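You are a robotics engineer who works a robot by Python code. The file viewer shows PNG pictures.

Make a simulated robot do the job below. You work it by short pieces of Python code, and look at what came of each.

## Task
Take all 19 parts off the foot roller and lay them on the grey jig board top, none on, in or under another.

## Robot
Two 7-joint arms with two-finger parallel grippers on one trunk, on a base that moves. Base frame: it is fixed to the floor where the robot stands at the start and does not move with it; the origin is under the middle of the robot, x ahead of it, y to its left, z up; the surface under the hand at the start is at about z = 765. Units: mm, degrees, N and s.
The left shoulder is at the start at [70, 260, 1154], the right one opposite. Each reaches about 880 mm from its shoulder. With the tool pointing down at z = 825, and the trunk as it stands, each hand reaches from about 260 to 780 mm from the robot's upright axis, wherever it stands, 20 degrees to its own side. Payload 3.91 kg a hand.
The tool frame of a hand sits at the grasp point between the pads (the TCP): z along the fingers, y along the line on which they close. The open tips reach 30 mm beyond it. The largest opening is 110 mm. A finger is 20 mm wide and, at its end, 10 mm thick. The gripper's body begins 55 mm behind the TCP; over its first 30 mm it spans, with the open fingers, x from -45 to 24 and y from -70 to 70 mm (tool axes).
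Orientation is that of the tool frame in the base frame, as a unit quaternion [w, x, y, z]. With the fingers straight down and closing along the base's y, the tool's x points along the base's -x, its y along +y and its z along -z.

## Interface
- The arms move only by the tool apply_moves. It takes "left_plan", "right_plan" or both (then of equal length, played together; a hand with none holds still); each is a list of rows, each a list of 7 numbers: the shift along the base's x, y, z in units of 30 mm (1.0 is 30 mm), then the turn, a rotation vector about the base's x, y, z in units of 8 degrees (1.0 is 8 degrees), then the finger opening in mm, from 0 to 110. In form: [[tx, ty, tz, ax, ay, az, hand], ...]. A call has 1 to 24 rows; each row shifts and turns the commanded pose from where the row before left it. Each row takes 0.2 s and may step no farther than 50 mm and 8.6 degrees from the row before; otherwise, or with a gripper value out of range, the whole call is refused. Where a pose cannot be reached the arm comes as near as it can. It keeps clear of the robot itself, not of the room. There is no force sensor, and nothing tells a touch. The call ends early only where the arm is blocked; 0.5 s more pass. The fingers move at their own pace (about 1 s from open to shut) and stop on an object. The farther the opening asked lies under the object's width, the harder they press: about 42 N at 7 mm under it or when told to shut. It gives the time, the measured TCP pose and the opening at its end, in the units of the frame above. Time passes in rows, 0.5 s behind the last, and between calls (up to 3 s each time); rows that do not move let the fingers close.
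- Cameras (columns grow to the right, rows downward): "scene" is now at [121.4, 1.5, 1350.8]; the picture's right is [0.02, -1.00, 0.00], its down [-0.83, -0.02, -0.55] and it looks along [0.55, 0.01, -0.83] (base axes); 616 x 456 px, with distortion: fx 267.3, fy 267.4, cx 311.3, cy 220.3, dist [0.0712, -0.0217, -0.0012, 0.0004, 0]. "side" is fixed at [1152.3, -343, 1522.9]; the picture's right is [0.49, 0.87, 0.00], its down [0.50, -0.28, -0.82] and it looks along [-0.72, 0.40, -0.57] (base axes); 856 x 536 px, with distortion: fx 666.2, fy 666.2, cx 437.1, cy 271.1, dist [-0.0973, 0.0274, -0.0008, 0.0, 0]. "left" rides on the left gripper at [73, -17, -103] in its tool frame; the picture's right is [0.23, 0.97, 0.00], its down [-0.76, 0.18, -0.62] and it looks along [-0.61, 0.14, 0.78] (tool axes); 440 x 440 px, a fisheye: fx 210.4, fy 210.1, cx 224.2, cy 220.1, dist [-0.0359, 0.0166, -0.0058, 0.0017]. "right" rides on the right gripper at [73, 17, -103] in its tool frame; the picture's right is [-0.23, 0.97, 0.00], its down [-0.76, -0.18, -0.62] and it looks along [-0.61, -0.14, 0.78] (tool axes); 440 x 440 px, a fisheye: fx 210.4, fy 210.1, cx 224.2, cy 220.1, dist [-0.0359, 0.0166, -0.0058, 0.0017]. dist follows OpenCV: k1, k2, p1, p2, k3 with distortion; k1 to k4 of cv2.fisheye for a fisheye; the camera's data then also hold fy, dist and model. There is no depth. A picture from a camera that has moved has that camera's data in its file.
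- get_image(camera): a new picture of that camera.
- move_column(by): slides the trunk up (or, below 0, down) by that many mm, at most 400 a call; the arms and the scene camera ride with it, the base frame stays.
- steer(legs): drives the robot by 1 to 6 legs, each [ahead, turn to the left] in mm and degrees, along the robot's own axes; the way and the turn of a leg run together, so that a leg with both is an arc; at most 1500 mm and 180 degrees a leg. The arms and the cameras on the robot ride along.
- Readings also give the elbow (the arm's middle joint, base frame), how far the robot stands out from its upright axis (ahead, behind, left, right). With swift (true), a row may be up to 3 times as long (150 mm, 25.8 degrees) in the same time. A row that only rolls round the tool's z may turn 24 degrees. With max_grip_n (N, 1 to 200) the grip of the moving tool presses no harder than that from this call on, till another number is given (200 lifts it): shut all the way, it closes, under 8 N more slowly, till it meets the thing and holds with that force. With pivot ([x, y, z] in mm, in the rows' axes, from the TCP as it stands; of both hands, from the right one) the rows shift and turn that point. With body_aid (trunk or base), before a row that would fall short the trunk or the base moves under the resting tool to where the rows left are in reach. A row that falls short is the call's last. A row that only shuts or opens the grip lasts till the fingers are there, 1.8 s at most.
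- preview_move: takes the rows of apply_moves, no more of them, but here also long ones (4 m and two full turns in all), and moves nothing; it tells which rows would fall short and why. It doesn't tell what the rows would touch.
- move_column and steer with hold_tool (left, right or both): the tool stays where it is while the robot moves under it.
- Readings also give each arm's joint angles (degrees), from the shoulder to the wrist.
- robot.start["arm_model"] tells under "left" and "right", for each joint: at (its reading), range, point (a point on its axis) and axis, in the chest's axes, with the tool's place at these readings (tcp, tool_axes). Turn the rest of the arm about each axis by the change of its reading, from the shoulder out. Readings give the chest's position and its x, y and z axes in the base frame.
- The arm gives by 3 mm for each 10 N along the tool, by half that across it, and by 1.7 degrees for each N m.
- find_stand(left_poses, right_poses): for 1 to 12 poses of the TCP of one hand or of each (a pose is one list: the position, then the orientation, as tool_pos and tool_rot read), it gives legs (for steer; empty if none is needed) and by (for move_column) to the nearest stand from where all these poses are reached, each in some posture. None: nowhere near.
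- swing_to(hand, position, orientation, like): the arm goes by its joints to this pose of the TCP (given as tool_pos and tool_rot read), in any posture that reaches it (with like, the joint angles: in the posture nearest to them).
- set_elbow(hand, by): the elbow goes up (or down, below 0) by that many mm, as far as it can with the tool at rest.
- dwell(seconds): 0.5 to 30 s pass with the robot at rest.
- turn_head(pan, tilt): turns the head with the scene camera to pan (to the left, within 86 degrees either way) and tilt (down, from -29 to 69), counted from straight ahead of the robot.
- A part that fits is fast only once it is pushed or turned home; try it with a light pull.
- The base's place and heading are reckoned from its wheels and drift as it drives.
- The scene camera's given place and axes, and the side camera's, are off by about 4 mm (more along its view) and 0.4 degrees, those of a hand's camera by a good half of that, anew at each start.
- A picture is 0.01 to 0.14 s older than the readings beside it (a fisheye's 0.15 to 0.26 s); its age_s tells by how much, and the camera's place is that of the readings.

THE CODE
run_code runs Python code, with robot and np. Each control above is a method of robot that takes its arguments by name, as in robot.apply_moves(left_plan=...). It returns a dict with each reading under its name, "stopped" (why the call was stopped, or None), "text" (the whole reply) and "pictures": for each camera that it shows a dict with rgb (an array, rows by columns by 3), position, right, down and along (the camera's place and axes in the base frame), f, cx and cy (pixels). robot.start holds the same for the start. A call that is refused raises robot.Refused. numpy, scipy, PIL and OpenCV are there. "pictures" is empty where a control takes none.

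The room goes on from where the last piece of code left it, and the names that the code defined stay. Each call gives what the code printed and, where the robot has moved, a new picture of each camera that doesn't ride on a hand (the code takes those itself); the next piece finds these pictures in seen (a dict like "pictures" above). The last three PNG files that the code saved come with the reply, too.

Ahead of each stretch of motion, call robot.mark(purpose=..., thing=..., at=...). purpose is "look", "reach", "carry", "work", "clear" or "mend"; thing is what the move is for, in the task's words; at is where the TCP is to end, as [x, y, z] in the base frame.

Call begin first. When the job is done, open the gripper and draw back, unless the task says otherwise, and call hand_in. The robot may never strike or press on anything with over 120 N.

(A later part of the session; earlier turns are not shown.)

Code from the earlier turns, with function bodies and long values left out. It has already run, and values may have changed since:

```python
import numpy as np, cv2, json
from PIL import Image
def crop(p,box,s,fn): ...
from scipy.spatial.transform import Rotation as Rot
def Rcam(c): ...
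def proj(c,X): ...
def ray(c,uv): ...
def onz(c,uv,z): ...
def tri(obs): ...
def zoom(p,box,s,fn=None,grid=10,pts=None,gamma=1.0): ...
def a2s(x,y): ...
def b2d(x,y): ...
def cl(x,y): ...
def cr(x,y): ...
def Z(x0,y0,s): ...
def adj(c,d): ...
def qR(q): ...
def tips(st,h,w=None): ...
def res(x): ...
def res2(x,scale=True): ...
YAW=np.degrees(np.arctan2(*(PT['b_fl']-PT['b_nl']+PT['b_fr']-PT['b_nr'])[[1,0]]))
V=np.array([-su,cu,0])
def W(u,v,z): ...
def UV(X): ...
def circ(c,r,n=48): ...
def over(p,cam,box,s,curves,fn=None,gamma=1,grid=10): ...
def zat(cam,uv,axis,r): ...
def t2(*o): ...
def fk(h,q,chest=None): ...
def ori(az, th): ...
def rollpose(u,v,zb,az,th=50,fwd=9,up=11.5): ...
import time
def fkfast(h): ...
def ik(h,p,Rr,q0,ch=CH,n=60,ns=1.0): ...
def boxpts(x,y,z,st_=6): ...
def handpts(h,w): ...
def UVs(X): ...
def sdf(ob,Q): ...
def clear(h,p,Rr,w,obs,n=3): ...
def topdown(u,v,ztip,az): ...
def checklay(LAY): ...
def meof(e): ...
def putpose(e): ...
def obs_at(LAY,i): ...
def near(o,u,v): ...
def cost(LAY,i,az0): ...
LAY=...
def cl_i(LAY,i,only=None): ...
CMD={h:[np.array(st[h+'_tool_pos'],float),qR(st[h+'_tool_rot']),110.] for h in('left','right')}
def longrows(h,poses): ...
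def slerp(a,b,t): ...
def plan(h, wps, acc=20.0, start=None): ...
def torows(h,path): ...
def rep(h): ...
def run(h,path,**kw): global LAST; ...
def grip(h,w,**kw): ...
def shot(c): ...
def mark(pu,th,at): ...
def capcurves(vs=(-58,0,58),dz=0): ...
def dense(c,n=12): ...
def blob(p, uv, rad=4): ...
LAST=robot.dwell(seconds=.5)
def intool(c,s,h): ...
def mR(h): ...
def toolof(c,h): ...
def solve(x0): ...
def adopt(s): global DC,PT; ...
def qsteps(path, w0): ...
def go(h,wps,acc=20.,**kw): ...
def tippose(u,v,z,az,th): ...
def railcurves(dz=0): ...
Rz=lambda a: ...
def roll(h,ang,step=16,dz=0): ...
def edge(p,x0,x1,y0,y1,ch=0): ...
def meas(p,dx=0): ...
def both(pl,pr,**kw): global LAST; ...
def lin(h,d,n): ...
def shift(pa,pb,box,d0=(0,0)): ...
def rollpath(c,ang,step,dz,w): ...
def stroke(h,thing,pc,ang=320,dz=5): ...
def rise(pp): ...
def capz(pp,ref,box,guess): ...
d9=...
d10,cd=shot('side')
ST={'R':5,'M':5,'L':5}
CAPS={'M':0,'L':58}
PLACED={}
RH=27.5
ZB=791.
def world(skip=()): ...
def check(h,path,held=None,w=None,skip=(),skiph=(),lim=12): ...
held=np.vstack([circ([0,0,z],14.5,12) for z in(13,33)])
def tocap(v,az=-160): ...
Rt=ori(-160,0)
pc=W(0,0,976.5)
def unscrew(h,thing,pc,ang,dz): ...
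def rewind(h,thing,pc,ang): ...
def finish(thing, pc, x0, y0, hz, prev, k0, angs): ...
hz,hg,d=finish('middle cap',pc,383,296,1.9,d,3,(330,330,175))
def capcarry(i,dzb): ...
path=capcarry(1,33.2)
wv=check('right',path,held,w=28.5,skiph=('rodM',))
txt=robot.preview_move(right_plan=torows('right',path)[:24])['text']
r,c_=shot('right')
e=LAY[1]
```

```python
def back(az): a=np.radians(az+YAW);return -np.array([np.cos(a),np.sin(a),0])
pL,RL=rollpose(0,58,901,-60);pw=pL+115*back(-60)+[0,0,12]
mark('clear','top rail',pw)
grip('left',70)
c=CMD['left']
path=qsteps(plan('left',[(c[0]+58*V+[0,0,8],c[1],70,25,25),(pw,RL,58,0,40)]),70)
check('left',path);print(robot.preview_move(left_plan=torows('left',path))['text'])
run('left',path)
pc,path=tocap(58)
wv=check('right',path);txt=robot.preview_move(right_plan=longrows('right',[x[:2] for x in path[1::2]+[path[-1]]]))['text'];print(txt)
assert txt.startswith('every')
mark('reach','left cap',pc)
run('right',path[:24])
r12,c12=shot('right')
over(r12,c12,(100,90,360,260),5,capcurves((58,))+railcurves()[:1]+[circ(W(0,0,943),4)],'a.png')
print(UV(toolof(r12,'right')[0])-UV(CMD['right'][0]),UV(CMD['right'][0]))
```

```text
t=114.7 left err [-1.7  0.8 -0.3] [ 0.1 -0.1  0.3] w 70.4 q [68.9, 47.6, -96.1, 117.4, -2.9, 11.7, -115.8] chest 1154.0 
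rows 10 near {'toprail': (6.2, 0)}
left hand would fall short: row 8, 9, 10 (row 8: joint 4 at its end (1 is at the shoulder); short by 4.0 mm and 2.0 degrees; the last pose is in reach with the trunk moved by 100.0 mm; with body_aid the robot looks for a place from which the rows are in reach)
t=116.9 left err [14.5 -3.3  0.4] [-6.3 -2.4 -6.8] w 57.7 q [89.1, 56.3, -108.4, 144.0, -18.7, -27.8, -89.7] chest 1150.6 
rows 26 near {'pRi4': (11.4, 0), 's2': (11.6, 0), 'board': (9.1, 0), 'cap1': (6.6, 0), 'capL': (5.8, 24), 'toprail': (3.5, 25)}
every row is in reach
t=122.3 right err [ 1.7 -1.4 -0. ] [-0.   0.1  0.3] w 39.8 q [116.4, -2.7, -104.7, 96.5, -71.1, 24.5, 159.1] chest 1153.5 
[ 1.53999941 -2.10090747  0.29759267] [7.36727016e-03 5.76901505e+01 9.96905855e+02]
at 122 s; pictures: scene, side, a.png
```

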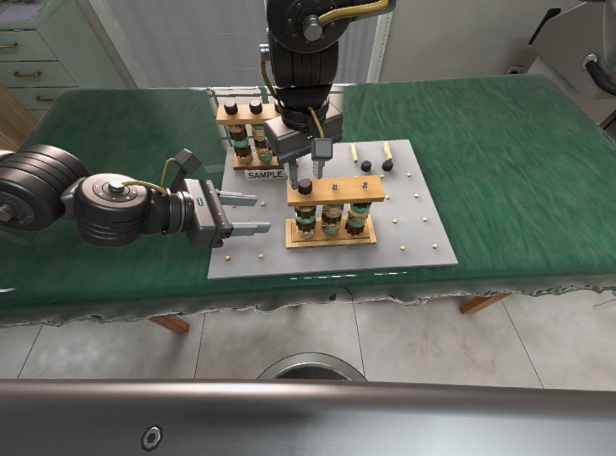

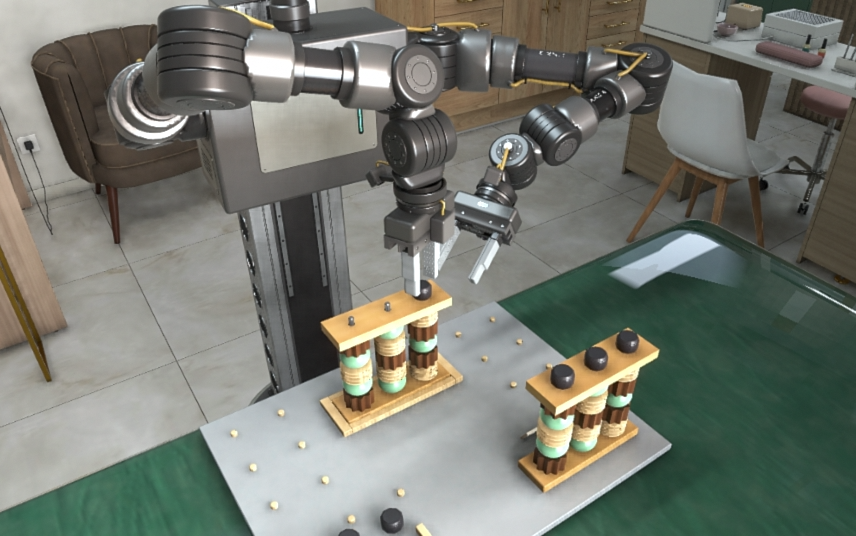

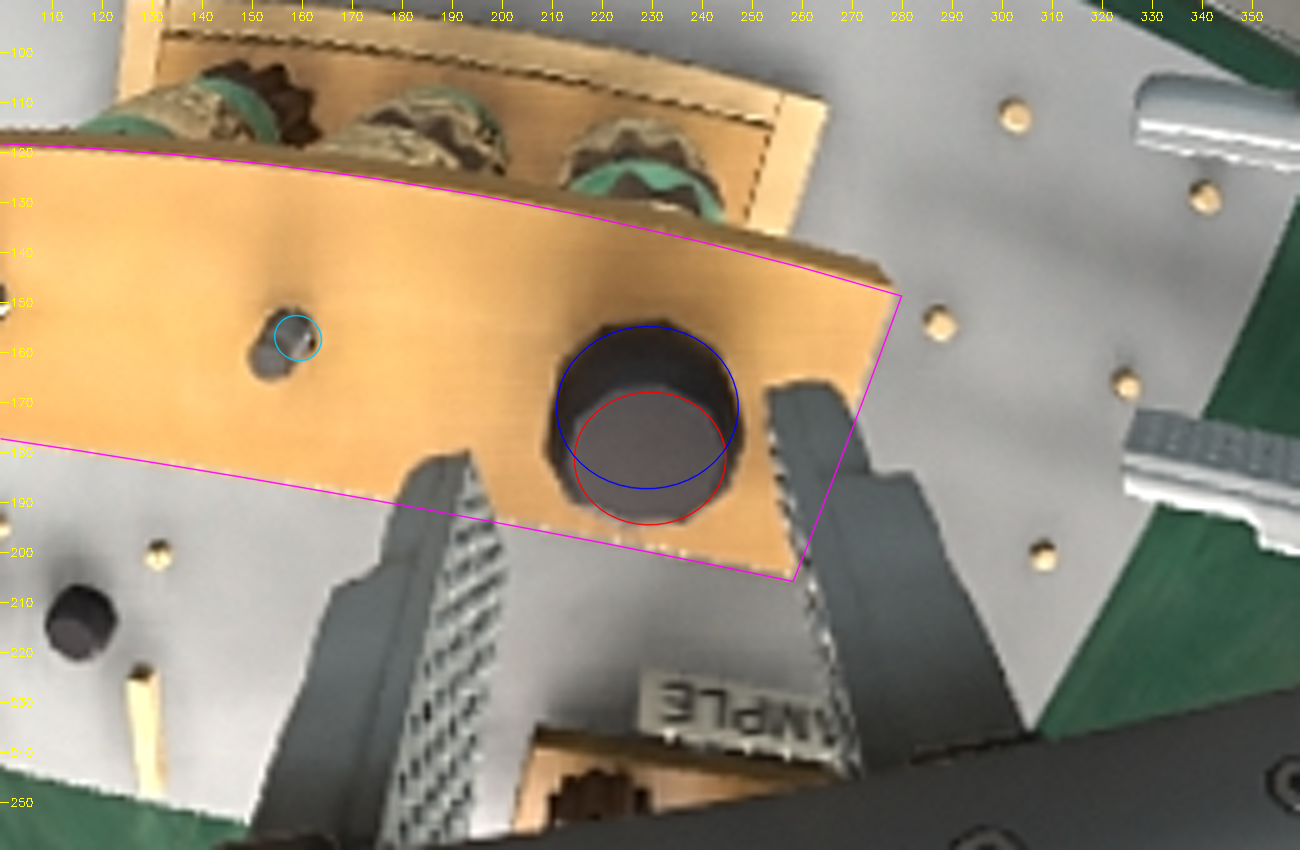

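```python
CMD['left']=[np.array(LAST['left_tool_pos']),qR(LAST['left_tool_rot']),58.]
CMD['right'][0]=CMD['right'][0]+[1.4,-1.3,0]
Rt=ori(-160,0);pc=W(-.4,57.6,976.5)
dref=d
run('right',plan('right',[(pc,Rt,40,0,18)]))
unscrew('right','left cap',pc,330,1.5)
rewind('right','left cap',pc+[0,0,1.],330)
unscrew('right','left cap',pc+[0,0,1.],330,1.5)
d,_=shot('side');h2=capz(d,dref,(417,282,426,303),2);print(h2)
hz,hg,d=finish('left cap',pc,417,282,1.9,d,3,(330,330,175))
r,c_=shot('right')
Image.fromarray(np.hstack([zoom(d,(310,270,480,440),5),zoom(r,(140,90,310,260),5)])).save('a.png')
```

```text
t=123.2 right err [-1.2  0.3  0.4] [-0.   0.1 -0.1] w 39.8 q [113.7, -3.0, -104.7, 97.1, -71.3, 21.6, 165.9] chest 1153.5 
t=126.9 right err [-1.4 -0.3  0.7] [ 0.1 -0.   0.2] w 27.6 q [129.6, -9.6, -128.3, 101.1, -38.6, 30.5, -153.3] chest 1154.6 
t=130.6 right err [-1.6 -0.  -0.2] [-0.2 -0.   0. ] w 39.8 q [114.2, -3.1, -105.3, 97.3, -70.5, 21.8, 166.3] chest 1153.3 
t=135.0 right err [-1.2  0.4 -0.6] [-0.1  0.   0.3] w 27.6 q [130.0, -9.9, -128.5, 101.2, -38.1, 30.8, -153.0] chest 1153.5 
1.9184500849284623
t=139.7 right err [-0.8  1.2  0.6] [-0.2 -0.2  0.4] w 39.7 q [113.9, -2.9, -104.3, 97.2, -71.7, 21.7, 165.6] chest 1152.5 
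t=143.6 right err [-1.4  0.5 -2.1] [-0.2  0.2  0.3] w 28.5 q [130.2, -9.7, -128.3, 101.1, -38.4, 31.3, -153.3] chest 1153.2 
3 rose 0.87 total 2.8
t=147.3 right err [-0.2  0.3 -0.8] [-0.2 -0.2  0.1] w 40.5 q [113.6, -3.0, -104.4, 97.0, -71.7, 21.5, 165.9] chest 1153.7 
t=151.0 right err [-0.7  0.4 -2.6] [ 0.1 -0.   0.5] w 28.5 q [130.3, -9.7, -128.4, 101.3, -38.2, 30.9, -153.2] chest 1153.4 
4 rose 2.01 total 4.8
t=155.1 right err [-1.5  1.7 -1.2] [-0.1 -0.  -0.1] w 39.8 q [114.7, -3.1, -105.4, 97.3, -70.1, 22.4, 166.4] chest 1152.7 
t=157.6 right err [-1.2  0.6  0.4] [-0.1  0.1  0.1] w 28.9 q [129.5, -8.7, -126.2, 100.7, -41.5, 31.3, 0.7] chest 1152.9 
5 rose 6.04 total 10.8
at 158 s; pictures: scene, side, a.png
```

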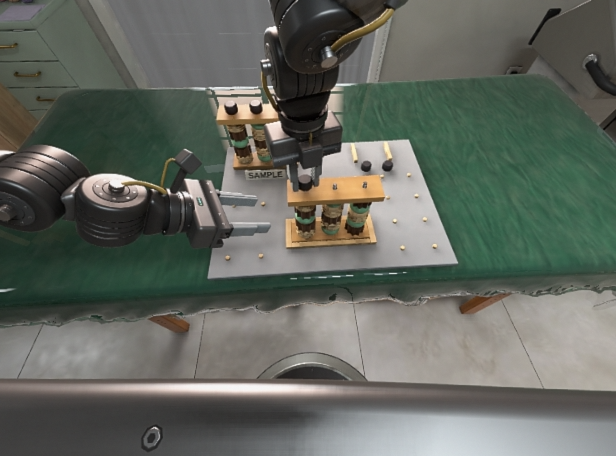

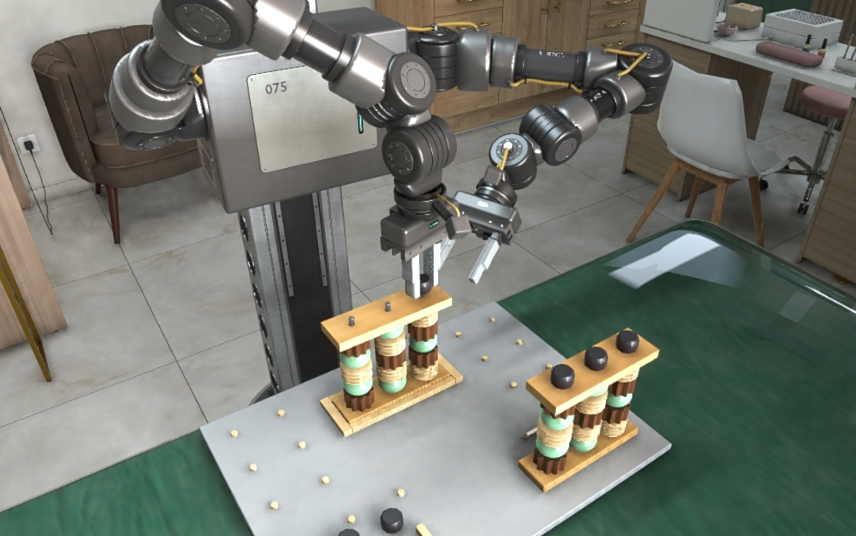

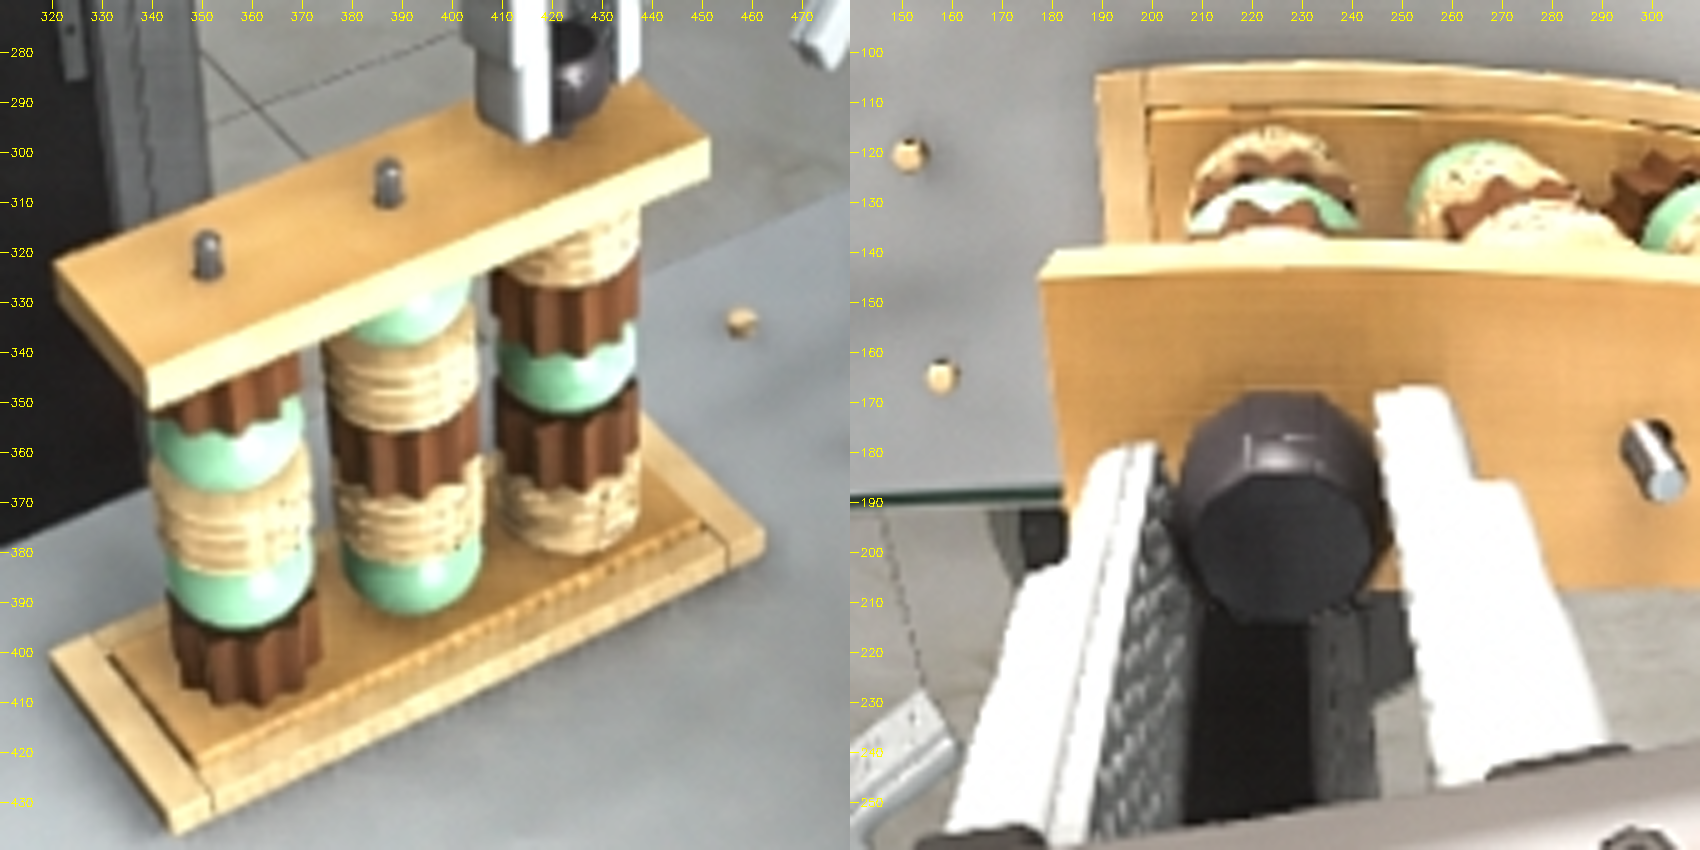

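```python
def prev_ok(h,path):
    idx=sorted(set(list(range(0,len(path),1 if len(path)<=24 else 2))+[len(path)-1]))
    txt=robot.preview_move(**{h+'_plan':longrows(h,[path[i][:2] for i in idx])})['text']
    assert txt.startswith('every'),txt
del CAPS['L']
CMD['right'][0]=CMD['right'][0]+[-.7,.4,0]
path=capcarry(2,33.2)
wv=check('right',path,held,w=28.5,skiph=('rodL',));prev_ok('right',path)
assert all(v[0]>4 for k,v in wv.items() if 'board' not in k)
mark('carry','left cap',path[-1][0])
run('right',path)
mark('clear','left cap',CMD['right'][0]+[0,0,45])
grip('right',40);PLACED['cap2']=meof(LAY[2])
c=CMD['right'];pr_,Rr_=topdown(0,0,931.5,90)
path=plan('right',[(c[0]+[0,0,48],c[1],40,25,25),(W(135,-165,1005),slerp(c[1],Rr_,.45),40,80,44),(pr_+[0,0,50],Rr_,40,0,44)])
path=[(a,b,40 if i<4 else 72) for i,(a,b,_) in enumerate(path)]
wv=check('right',path);prev_ok('right',path)
assert all(v[0]>4 for k,v in wv.items() if 'board' not in k)
mark('reach','top rail',pr_)
run('right',path)
r12,c12=shot('right')
over(r12,c12,(100,20,360,280),4,railcurves()[:1]+[circ(W(0,v,943),4) for v in(-58,0,58)],'a.png')
print(UV(toolof(r12,'right')[0])-UV(CMD['right'][0]),UV(CMD['right'][0]))
```

```text
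rows 16 near {'board': (2.6, 15), 'held-board': (-0.4, 15)}
t=161.3 right err [-2.8 -0.7  0.8] [-0.2  0.1  0.2] w 28.9 q [90.7, 7.6, -131.0, 36.7, -63.3, 32.1, -73.0] chest 1153.4 
t=161.8 right err [-1.   1.1 -0.2] [-0.2  0.2  0.1] w 39.9 q [90.6, 7.6, -130.9, 36.7, -63.2, 32.0, -73.0] chest 1153.2 
rows 13 near {'board': (8.7, 0), 'cap2': (6.6, 0)}
t=164.9 right err [-1.4 -0.9 -2. ] [ 0.2 -0.2 -0.1] w 72.0 q [121.2, 5.2, -109.8, 105.1, -65.5, 25.5, -84.5] chest 1154.1 
[-0.13184473 -1.53918055 -2.34695612] [5.66433722e-16 7.08281376e-15 1.01150000e+03]
at 165 s; pictures: scene, side, a.png
```

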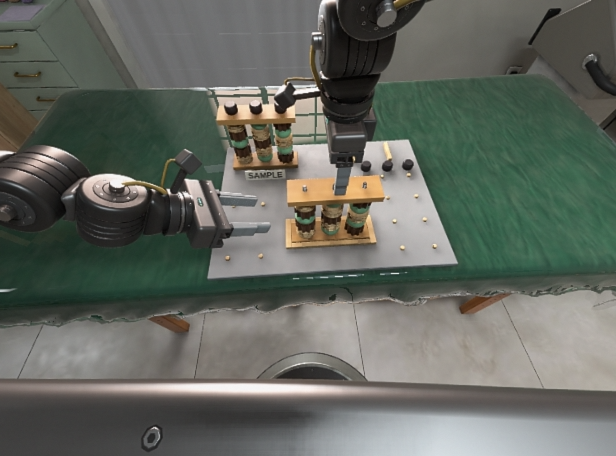

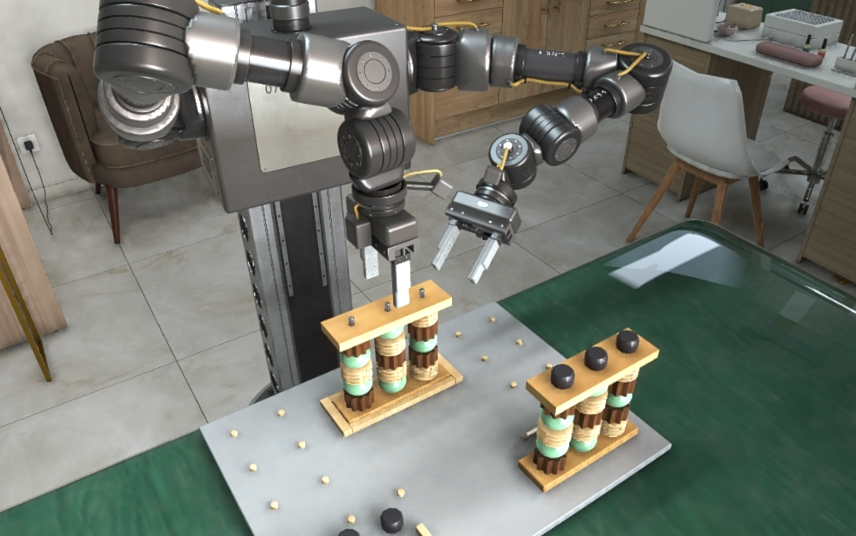

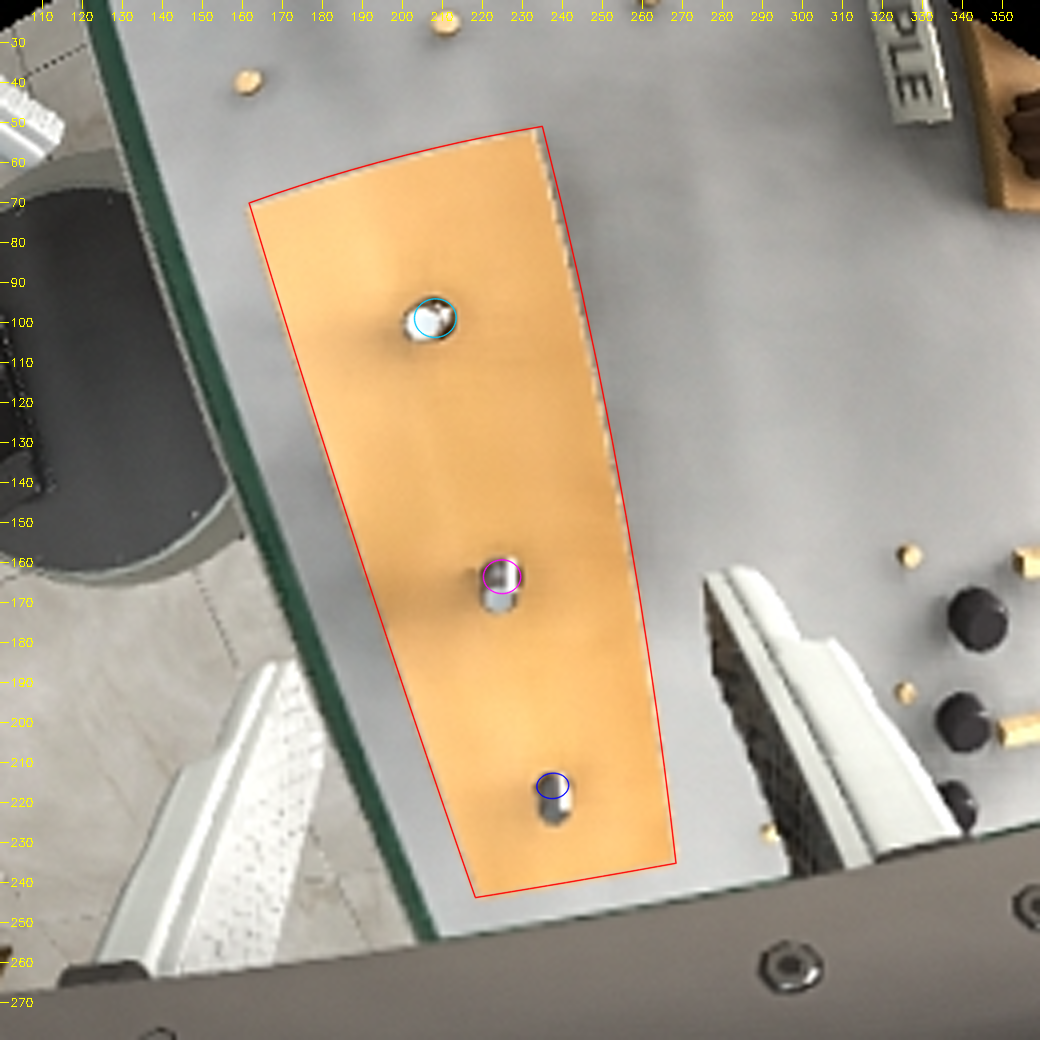

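```python
def anchor(h,pic,g=.85):
    pt,Rt=toolof(pic,h);e=.5*(pt+np.array(LAST[h+'_tool_pos']))-CMD[h][0]
    a=.5*((Rt*CMD[h][1].inv()).as_rotvec()+(qR(LAST[h+'_tool_rot'])*CMD[h][1].inv()).as_rotvec())
    CMD[h][0]=CMD[h][0]+g*e
    if np.degrees(np.linalg.norm(a))>.6: CMD[h][1]=Rot.from_rotvec(g*a)*CMD[h][1]
    print('anchor',e.round(1),np.degrees(a).round(1))
anchor('right',r12)
pr_,Rr_=topdown(-.3,0,931.8,90)
run('right',plan('right',[(pr_,Rr_,72,0,20)]))
grip('right',0)
mark('carry','top rail',topdown(115,11,780,90)[0])
run('right',plan('right',[(pr_+[0,0,11],Rr_,0,0,6)]))
d,_=shot('side');r,c_=shot('right')
Image.fromarray(np.hstack([zoom(d,(310,270,480,440),5),zoom(r,(140,90,310,260),5)])).save('a.png')
```

```text
anchor [-0.7 -1.2 -2.2] [ 0.1 -0.2  0. ]
t=166.2 right err [-1.3  1.2  1.5] [ 0.2 -0.2 -0.1] w 72.0 q [116.1, 4.2, -111.8, 105.6, -63.9, 19.7, -83.6] chest 1154.1 
t=167.4 right err [-1.   1.3  1.5] [ 0.2 -0.1 -0.1] w 55.6 q [116.1, 4.2, -111.8, 105.5, -63.9, 19.8, -83.7] chest 1154.1 
t=168.2 right err [-0.1  1.6  1.7] [ 0.2 -0.2 -0.1] w 55.6 q [117.2, 4.5, -111.2, 105.4, -64.4, 21.1, -83.8] chest 1154.0
at 168 s; pictures: scene, side, a.png
```

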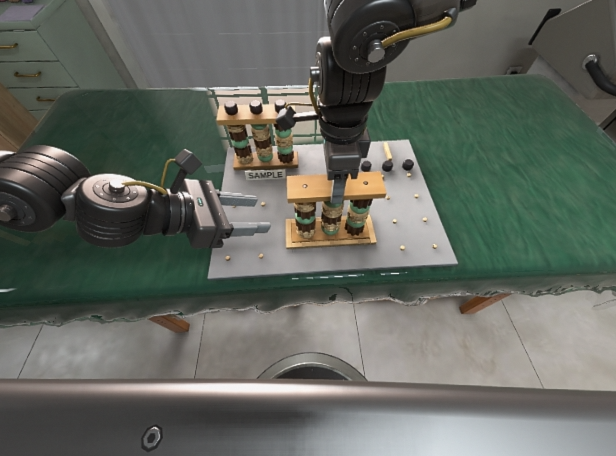

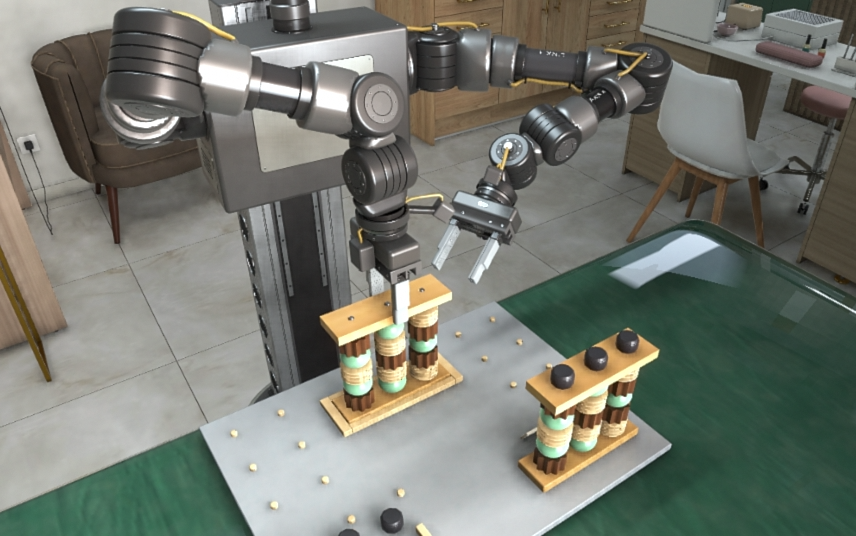

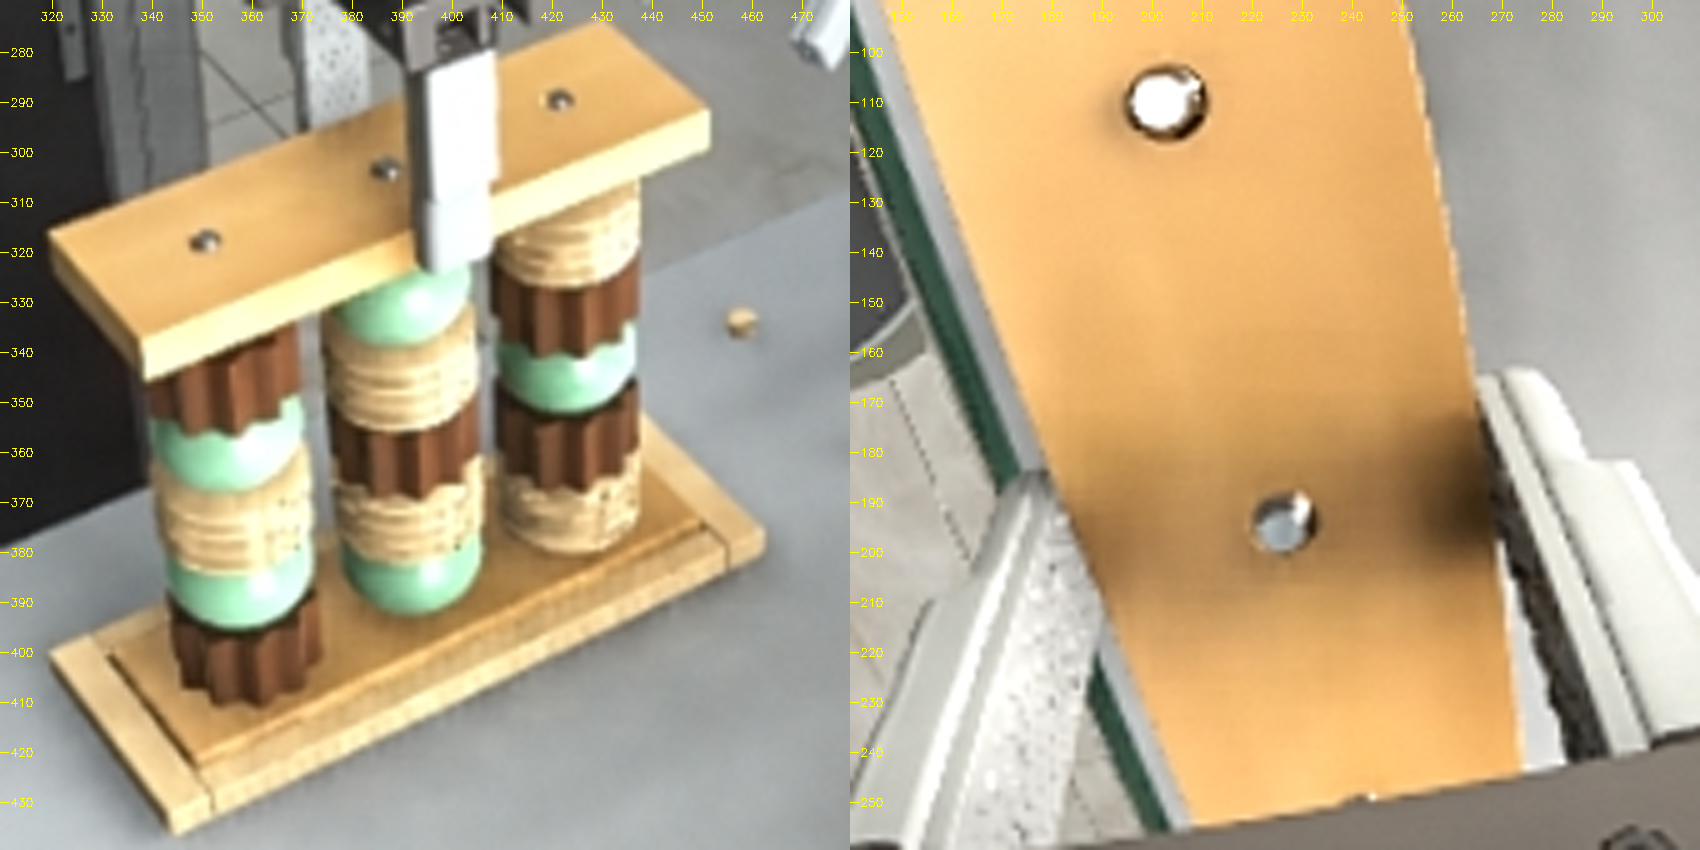

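```python
RAILON=False
e=LAY[3];c=CMD['right'];pt=W(e[2],e[3],776.9+32.8-.6)
path=plan('right',[(c[0]*[1,1,0]+[0,0,1028],Rr_,0,24,14),(W(e[2]-8,e[3],1018),Rr_,0,50,40),(pt+[0,0,30],Rr_,0,20,44),(pt,Rr_,0,0,10)])
heldrail=boxpts((-92,92),(-28,28),(19,33),6)
wv=check('right',path,heldrail,w=55.6);prev_ok('right',path)
print([UV(x[0]).round(0).tolist() for x in path])
```

```text
rows 13 near {'held-rodR': (-2.4, 0), 'held-rodM': (-1.0, 0), 'held-rodL': (-2.4, 0), 'board': (2.1, 12), 'held-board': (-0.9, 12)}
[[-0.0, -0.0, 983.0], [-0.0, -0.0, 996.0], [0.0, 0.0, 1010.0], [15.0, 2.0, 1026.0], [51.0, 5.0, 1023.0], [88.0, 9.0, 1013.0], [108.0, 11.0, 980.0], [111.0, 11.0, 938.0], [112.0, 11.0, 897.0], [114.0, 11.0, 856.0], [115.0, 11.0, 830.0], [115.0, 11.0, 817.0], [115.0, 11.0, 809.0]]
at 168 s; pictures: scene, side
```

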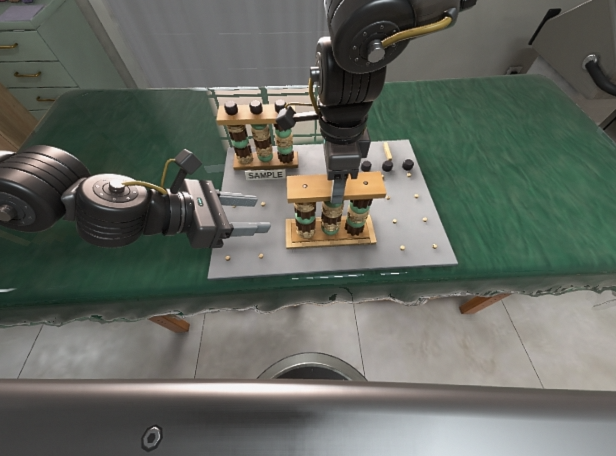

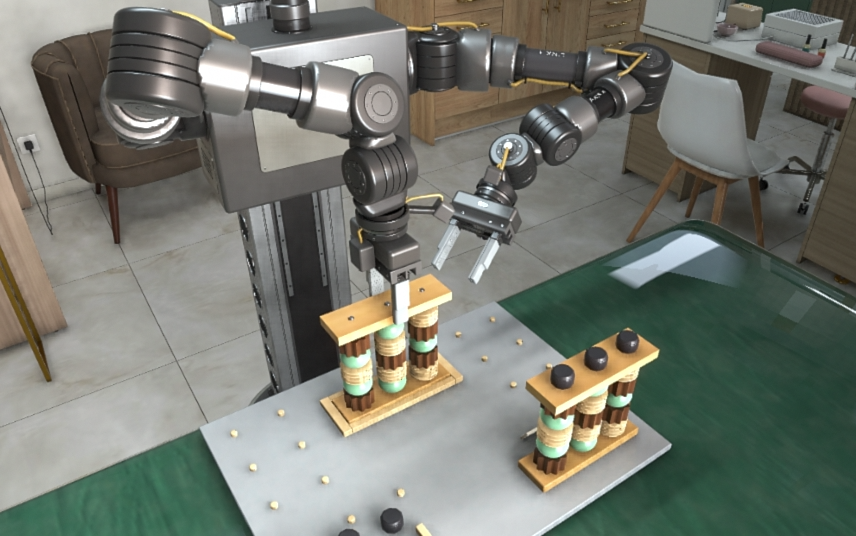

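```python
mark('carry','top rail',pt)
run('right',path)
mark('clear','top rail',pt+[0,0,40])
grip('right',66);PLACED['rail']=meof(LAY[3])
def fastclear(h,path,w=None,held=None,skip=(),skiph=(),start=None):
    # least clearance to the tall things, over the path
    obs={k:o for k,o in world(skip).items() if k[:2] in('st','ro','sa','si') and k not in skip}
    prev=start or CMD[h];best=(99,None);hp={}
    for x in path:
        for P_,R_ in(((prev[0]+x[0])/2,slerp(prev[1],x[1],.5)),x[:2]):
            ww=w or x[2]
            if ww not in hp: hp[ww]=handpts(h,ww)[::2]
            Q=UVs(P_+R_.apply(hp[ww]))
            for k,o in obs.items():
                d=sdf(o,Q).min()
                if held is not None and k not in skiph: d=min(d,sdf(o,UVs(P_+R_.apply(held))).min())
                if d<best[0]: best=(d,k)
        prev=x
    return best
WO=56.
def pickpose(s,az): return rollpose(*ROD[s],ZB+RH*(ST[s]-1),az)
ROD={'R':(0,-58),'M':(-.1,-.2),'L':(-.4,57.6)}
def plan_reach(h,s,az,up=42,verbose=False):
    c=CMD[h];pg,Rg=pickpose(s,az);pre=pg+38*back(az)+[0,0,26];sg=1 if h=='left' else -1
    w0=c[0]+[0,0,up];cands=[]
    first=[(w0,c[1],c[2],up*.55,26)] if up else []
    vias=[None]+[(W(a,sg*b,0),z) for a in(20,70,110) for b in(130,170,210) for z in(0,1)]+[((w0+pre)/2*[1,1,0],2),(pre*[1,1,0]*.7+w0*[1,1,0]*.3,2)]
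    for v in vias:
        wps=list(first)
        if v is not None:
            zz=[max((w0[2]+pre[2])/2,w0[2]),max(w0[2],pre[2])+15,1010][v[1]];pv=v[0]+[0,0,zz]
            a,b=np.linalg.norm(pv-w0),np.linalg.norm(pv-pre);wps.append((pv,slerp(c[1],Rg,a/(a+b)),c[2],200,44))
        wps.append((pre,Rg,c[2],0,44))
        Ls=np.array([c[0]]+[x[0] for x in wps]);cands.append((np.linalg.norm(np.diff(Ls,axis=0),axis=1).sum(),wps))
    cands.sort(key=lambda x:x[0])
    for Ln,wps in cands:
        path=plan(h,wps);path=[(a,b,c[2] if i<2 and up or abs(c[2]-WO)<3.5 else WO) for i,(a,b,_) in enumerate(path)]
        cl_=fastclear(h,path[1:],start=path[0])
        if verbose: print(round(Ln),len(path),cl_)
        if cl_[0]>(17 if Ln>150 else 12): return path,wps,(pg,Rg)
    raise RuntimeError('no way')
path,wps,(pg,Rg)=plan_reach('right','R',60,verbose=True)
check('right',path);print([UV(x[0]).round(0).tolist() for x in path]);prev_ok('right',path+[(pg,Rg,WO),(pg+[0,0,80],Rg,WO)])
```

```text
t=171.2 right err [-0.9  0.7  3.3] [-0.1 -0.1 -0.1] w 55.5 q [97.1, -7.5, -126.2, 66.6, -57.6, 20.3, -106.8] chest 1152.6 
t=171.8 right err [1.1 2.2 0.7] [-0.1 -0.1 -0.1] w 65.3 q [96.9, -7.5, -126.3, 66.5, -57.5, 20.3, -106.9] chest 1152.5 
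252 10 (np.float64(-18.855591257741246), 'stR')
296 10 (np.float64(-15.186013735055933), 'stR')
306 11 (np.float64(-11.69225916504166), 'stR')
312 11 (np.float64(-9.445940542348561), 'stR')
321 11 (np.float64(0.41274519309348534), 'stM')
330 11 (np.float64(3.7084063182090468), 'rodR')
334 11 (np.float64(2.1959683292491463), 'stR')
341 11 (np.float64(-9.158460187707504), 'stR')
350 11 (np.float64(-9.013036068181899), 'stR')
363 11 (np.float64(-0.20389344348359373), 'stR')
365 11 (np.float64(2.2237835088894826), 'stR')
368 11 (np.float64(2.4263093034207515), 'stR')
383 11 (np.float64(5.307999645679601), 'stR')
391 11 (np.float64(-0.6148063844611897), 'stR')
412 11 (np.float64(10.935710397581918), 'stR')
416 11 (np.float64(-6.246363036317348), 'stR')
427 11 (np.float64(3.822975467070416), 'stR')
429 11 (np.float64(0.8416704934376185), 'stR')
443 11 (np.float64(8.359965071196738), 'stR')
450 11 (np.float64(7.6859571974955685), 'stR')
468 12 (np.float64(15.504881190551751), 'stR')
Traceback (most recent call last):
  File "code51", line 43, in <module>
    path,wps,(pg,Rg)=plan_reach('right','R',60,verbose=True)
                     ~~~~~~~~~~^^^^^^^^^^^^^^^^^^^^^^^^^^^^^
  File "code51", line 42, in plan_reach
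    raise RuntimeError('no way')
RuntimeError: no way
at 172 s; pictures: scene, side
```

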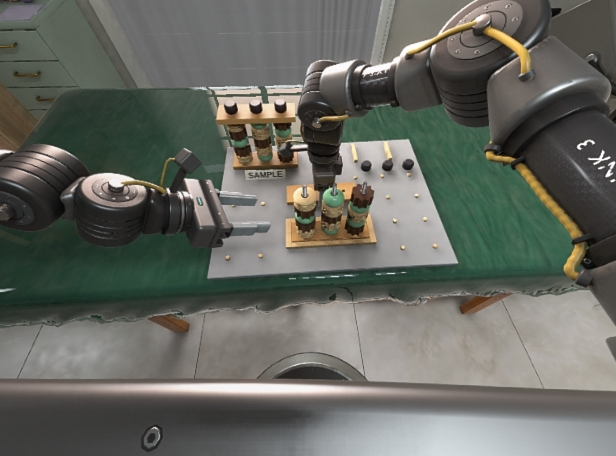

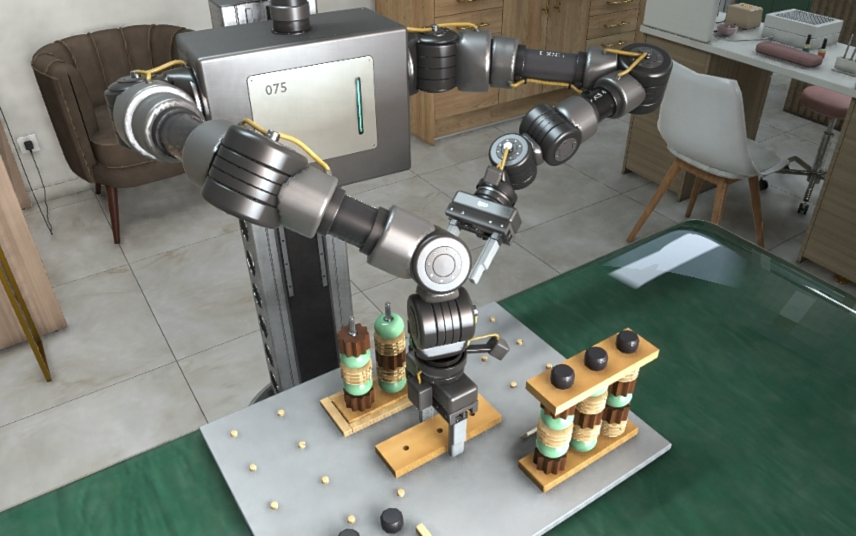

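```python
HPS={}
def fastclear(h,path,w=None,held=None,skip=(),skiph=(),start=None,stop=None):
    obs={k:o for k,o in world(skip).items() if k[:2] in('st','ro','sa','si')}
    prev=start or CMD[h];ww=w or path[-1][2]
    if (h,ww) not in HPS: HPS[h,ww]=handpts(h,ww)[::3]
    Qs=[];Hs=[]
    for x in path:
        for P_,R_ in(((prev[0]+x[0])/2,slerp(prev[1],x[1],.5)),x[:2]):
            Qs.append(P_+R_.apply(HPS[h,ww]))
            if held is not None: Hs.append(P_+R_.apply(held))
        prev=x
    Q=UVs(np.vstack(Qs));Q=Q[Q[:,2]<1000];best=(99,None)
    H=UVs(np.vstack(Hs)) if Hs else None
    for k,o in obs.items():
        d=sdf(o,Q).min() if len(Q) else 99
        if H is not None and k not in skiph: d=min(d,sdf(o,H).min())
        if d<best[0]: best=(round(float(d),1),k)
    return best
def plan_reach(h,s,az,up=42,verbose=False,need=17):
    c=CMD[h];pg,Rg=pickpose(s,az);sg=1 if h=='left' else -1
    w0=c[0]+[0,0,up];cands=[]
    first=[(w0,c[1],c[2],up*.55,26)] if up else []
    gates=[pg+62*back(az)+[0,0,42]]
    if ST[s]>=4: gates.append(pg*[1,1,0]+22*back(az)+[0,0,1000])
    for gate in gates:
        vias=[None]+[W(a,sg*b,z) for a in(-10,30,70,110) for b in(20,70,120,160,200) for z in(max((w0[2]+gate[2])/2,w0[2]),gate[2]+10,1030)]
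        for pv in vias:
            wps=list(first)
            if pv is not None:
                a,b=np.linalg.norm(pv-w0),np.linalg.norm(pv-gate);wps.append((pv,slerp(c[1],Rg,a/(a+b)),c[2],90,44))
            wps.append((gate,Rg,c[2],0,44))
            Ls=np.array([c[0]]+[x[0] for x in wps]+[pg]);cands.append((np.linalg.norm(np.diff(Ls,axis=0),axis=1).sum(),wps))
    cands.sort(key=lambda x:x[0])
    setw=lambda path:[(a,b,c[2] if (i<2 and up) or abs(c[2]-WO)<3.5 else WO) for i,(a,b,_) in enumerate(path)]
    for Ln,wps in cands:
        path=setw(plan(h,wps))
        cl_=fastclear(h,path[2:],start=path[1]);c0=fastclear(h,path[:2])
        if cl_[0]>need and c0[0]>7:
            g=wps[-1];full=setw(plan(h,wps[:-1]+[(g[0],g[1],g[2],28,44),(pg,Rg,c[2],0,20)]))
            print('reach',round(Ln),len(full),cl_);return path,full,(pg,Rg)
    raise RuntimeError('no way')
t0=time.time()
path,full,(pg,Rg)=plan_reach('right','R',60);print(time.time()-t0)
check('right',full);print([UV(x[0]).round(0).tolist() for x in full]);prev_ok('right',full+[(pg+[0,0,80],Rg,WO)])
```

```text
reach 421 13 (18.4, 'stM')
1.6430401802062988
rows 13 near {'board': (8.2, 0), 'rail': (5.5, 0), 'stR': (6.0, 11), 'stM': (11.8, 12)}
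[[115.0, 11.0, 821.0], [115.0, 10.0, 849.0], [114.0, 4.0, 887.0], [113.0, -4.0, 928.0], [108.0, -13.0, 964.0], [94.0, -25.0, 989.0], [71.0, -40.0, 1003.0], [39.0, -59.0, 1004.0], [3.0, -78.0, 1001.0], [-14.0, -84.0, 981.0], [-12.0, -78.0, 962.0], [-9.0, -73.0, 943.0], [-7.0, -70.0, 932.0]]
at 172 s; pictures: scene, side
```

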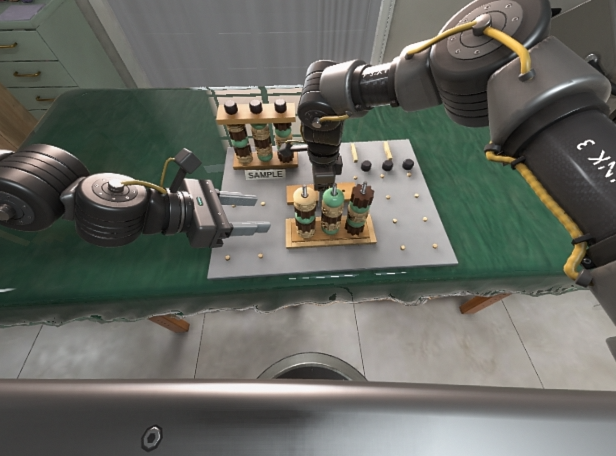

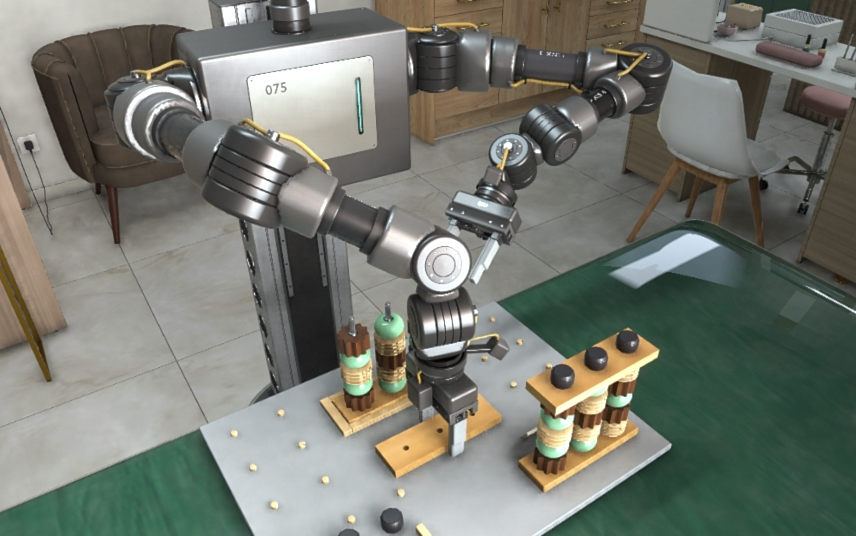

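```python
path,full,(pg,Rg)=plan_reach('right','R',60,need=21)
check('right',path);prev_ok('right',path)
mark('reach','right stack, roller 5',pg)
run('right',path)
def stackcurves():
    cv=[]
    for s,(u,v) in ROD.items():
        cv+=[circ(W(u,v,955),3.5)]
        if ST[s]: cv+=[circ(W(u,v,ZB+RH*ST[s]),22.5)]
    return cv
r,c_=shot('right');anchor('right',r,.5)
over(r,c_,(100,60,360,290),5,stackcurves(),'a.png')
d,cd=shot('side');over(d,cd,(250,200,480,440),5,stackcurves(),'b.png')
```

```text
Traceback (most recent call last):
  File "code53", line 2, in <module>
    path,full,(pg,Rg)=plan_reach('right','R',60,need=21)
                      ~~~~~~~~~~^^^^^^^^^^^^^^^^^^^^^^^^
  File "code52", line 42, in plan_reach
    raise RuntimeError('no way')
RuntimeError: no way
at 172 s; pictures: none, as the robot has not moved
```

```python
_plan=plan
def plan(h,wps,acc=18.,start=None): return _plan(h,[(*x[:4],min(x[4],38)) for x in wps],acc,start)
path,full,(pg,Rg)=plan_reach('right','R',60)
check('right',path);prev_ok('right',path)
mark('reach','right stack, roller 5',pg)
run('right',path)
def stackcurves():
    cv=[]
    for s,(u,v) in ROD.items():
        cv+=[circ(W(u,v,955),3.5)]
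        if ST[s]: cv+=[circ(W(u,v,ZB+RH*ST[s]),22.5)]
    return cv
r,c_=shot('right');anchor('right',r,.5)
over(r,c_,(100,60,360,290),5,stackcurves(),'a.png')
d,cd=shot('side');over(d,cd,(250,200,480,440),5,stackcurves(),'b.png')
```

```text
reach 421 14 (18.5, 'stM')
rows 12 near {'board': (7.6, 0), 'rail': (5.5, 0)}
t=174.6 right err [-0.9  0.4  2. ] [-0.  -0.1 -0. ] w 55.2 q [101.2, 52.3, -99.8, 135.7, -36.8, -11.4, -74.8] chest 1151.8 
anchor [-0.3 -0.5  1.7] [-0.1 -0.  -0. ]
at 175 s; pictures: scene, side, a.png, b.png
```

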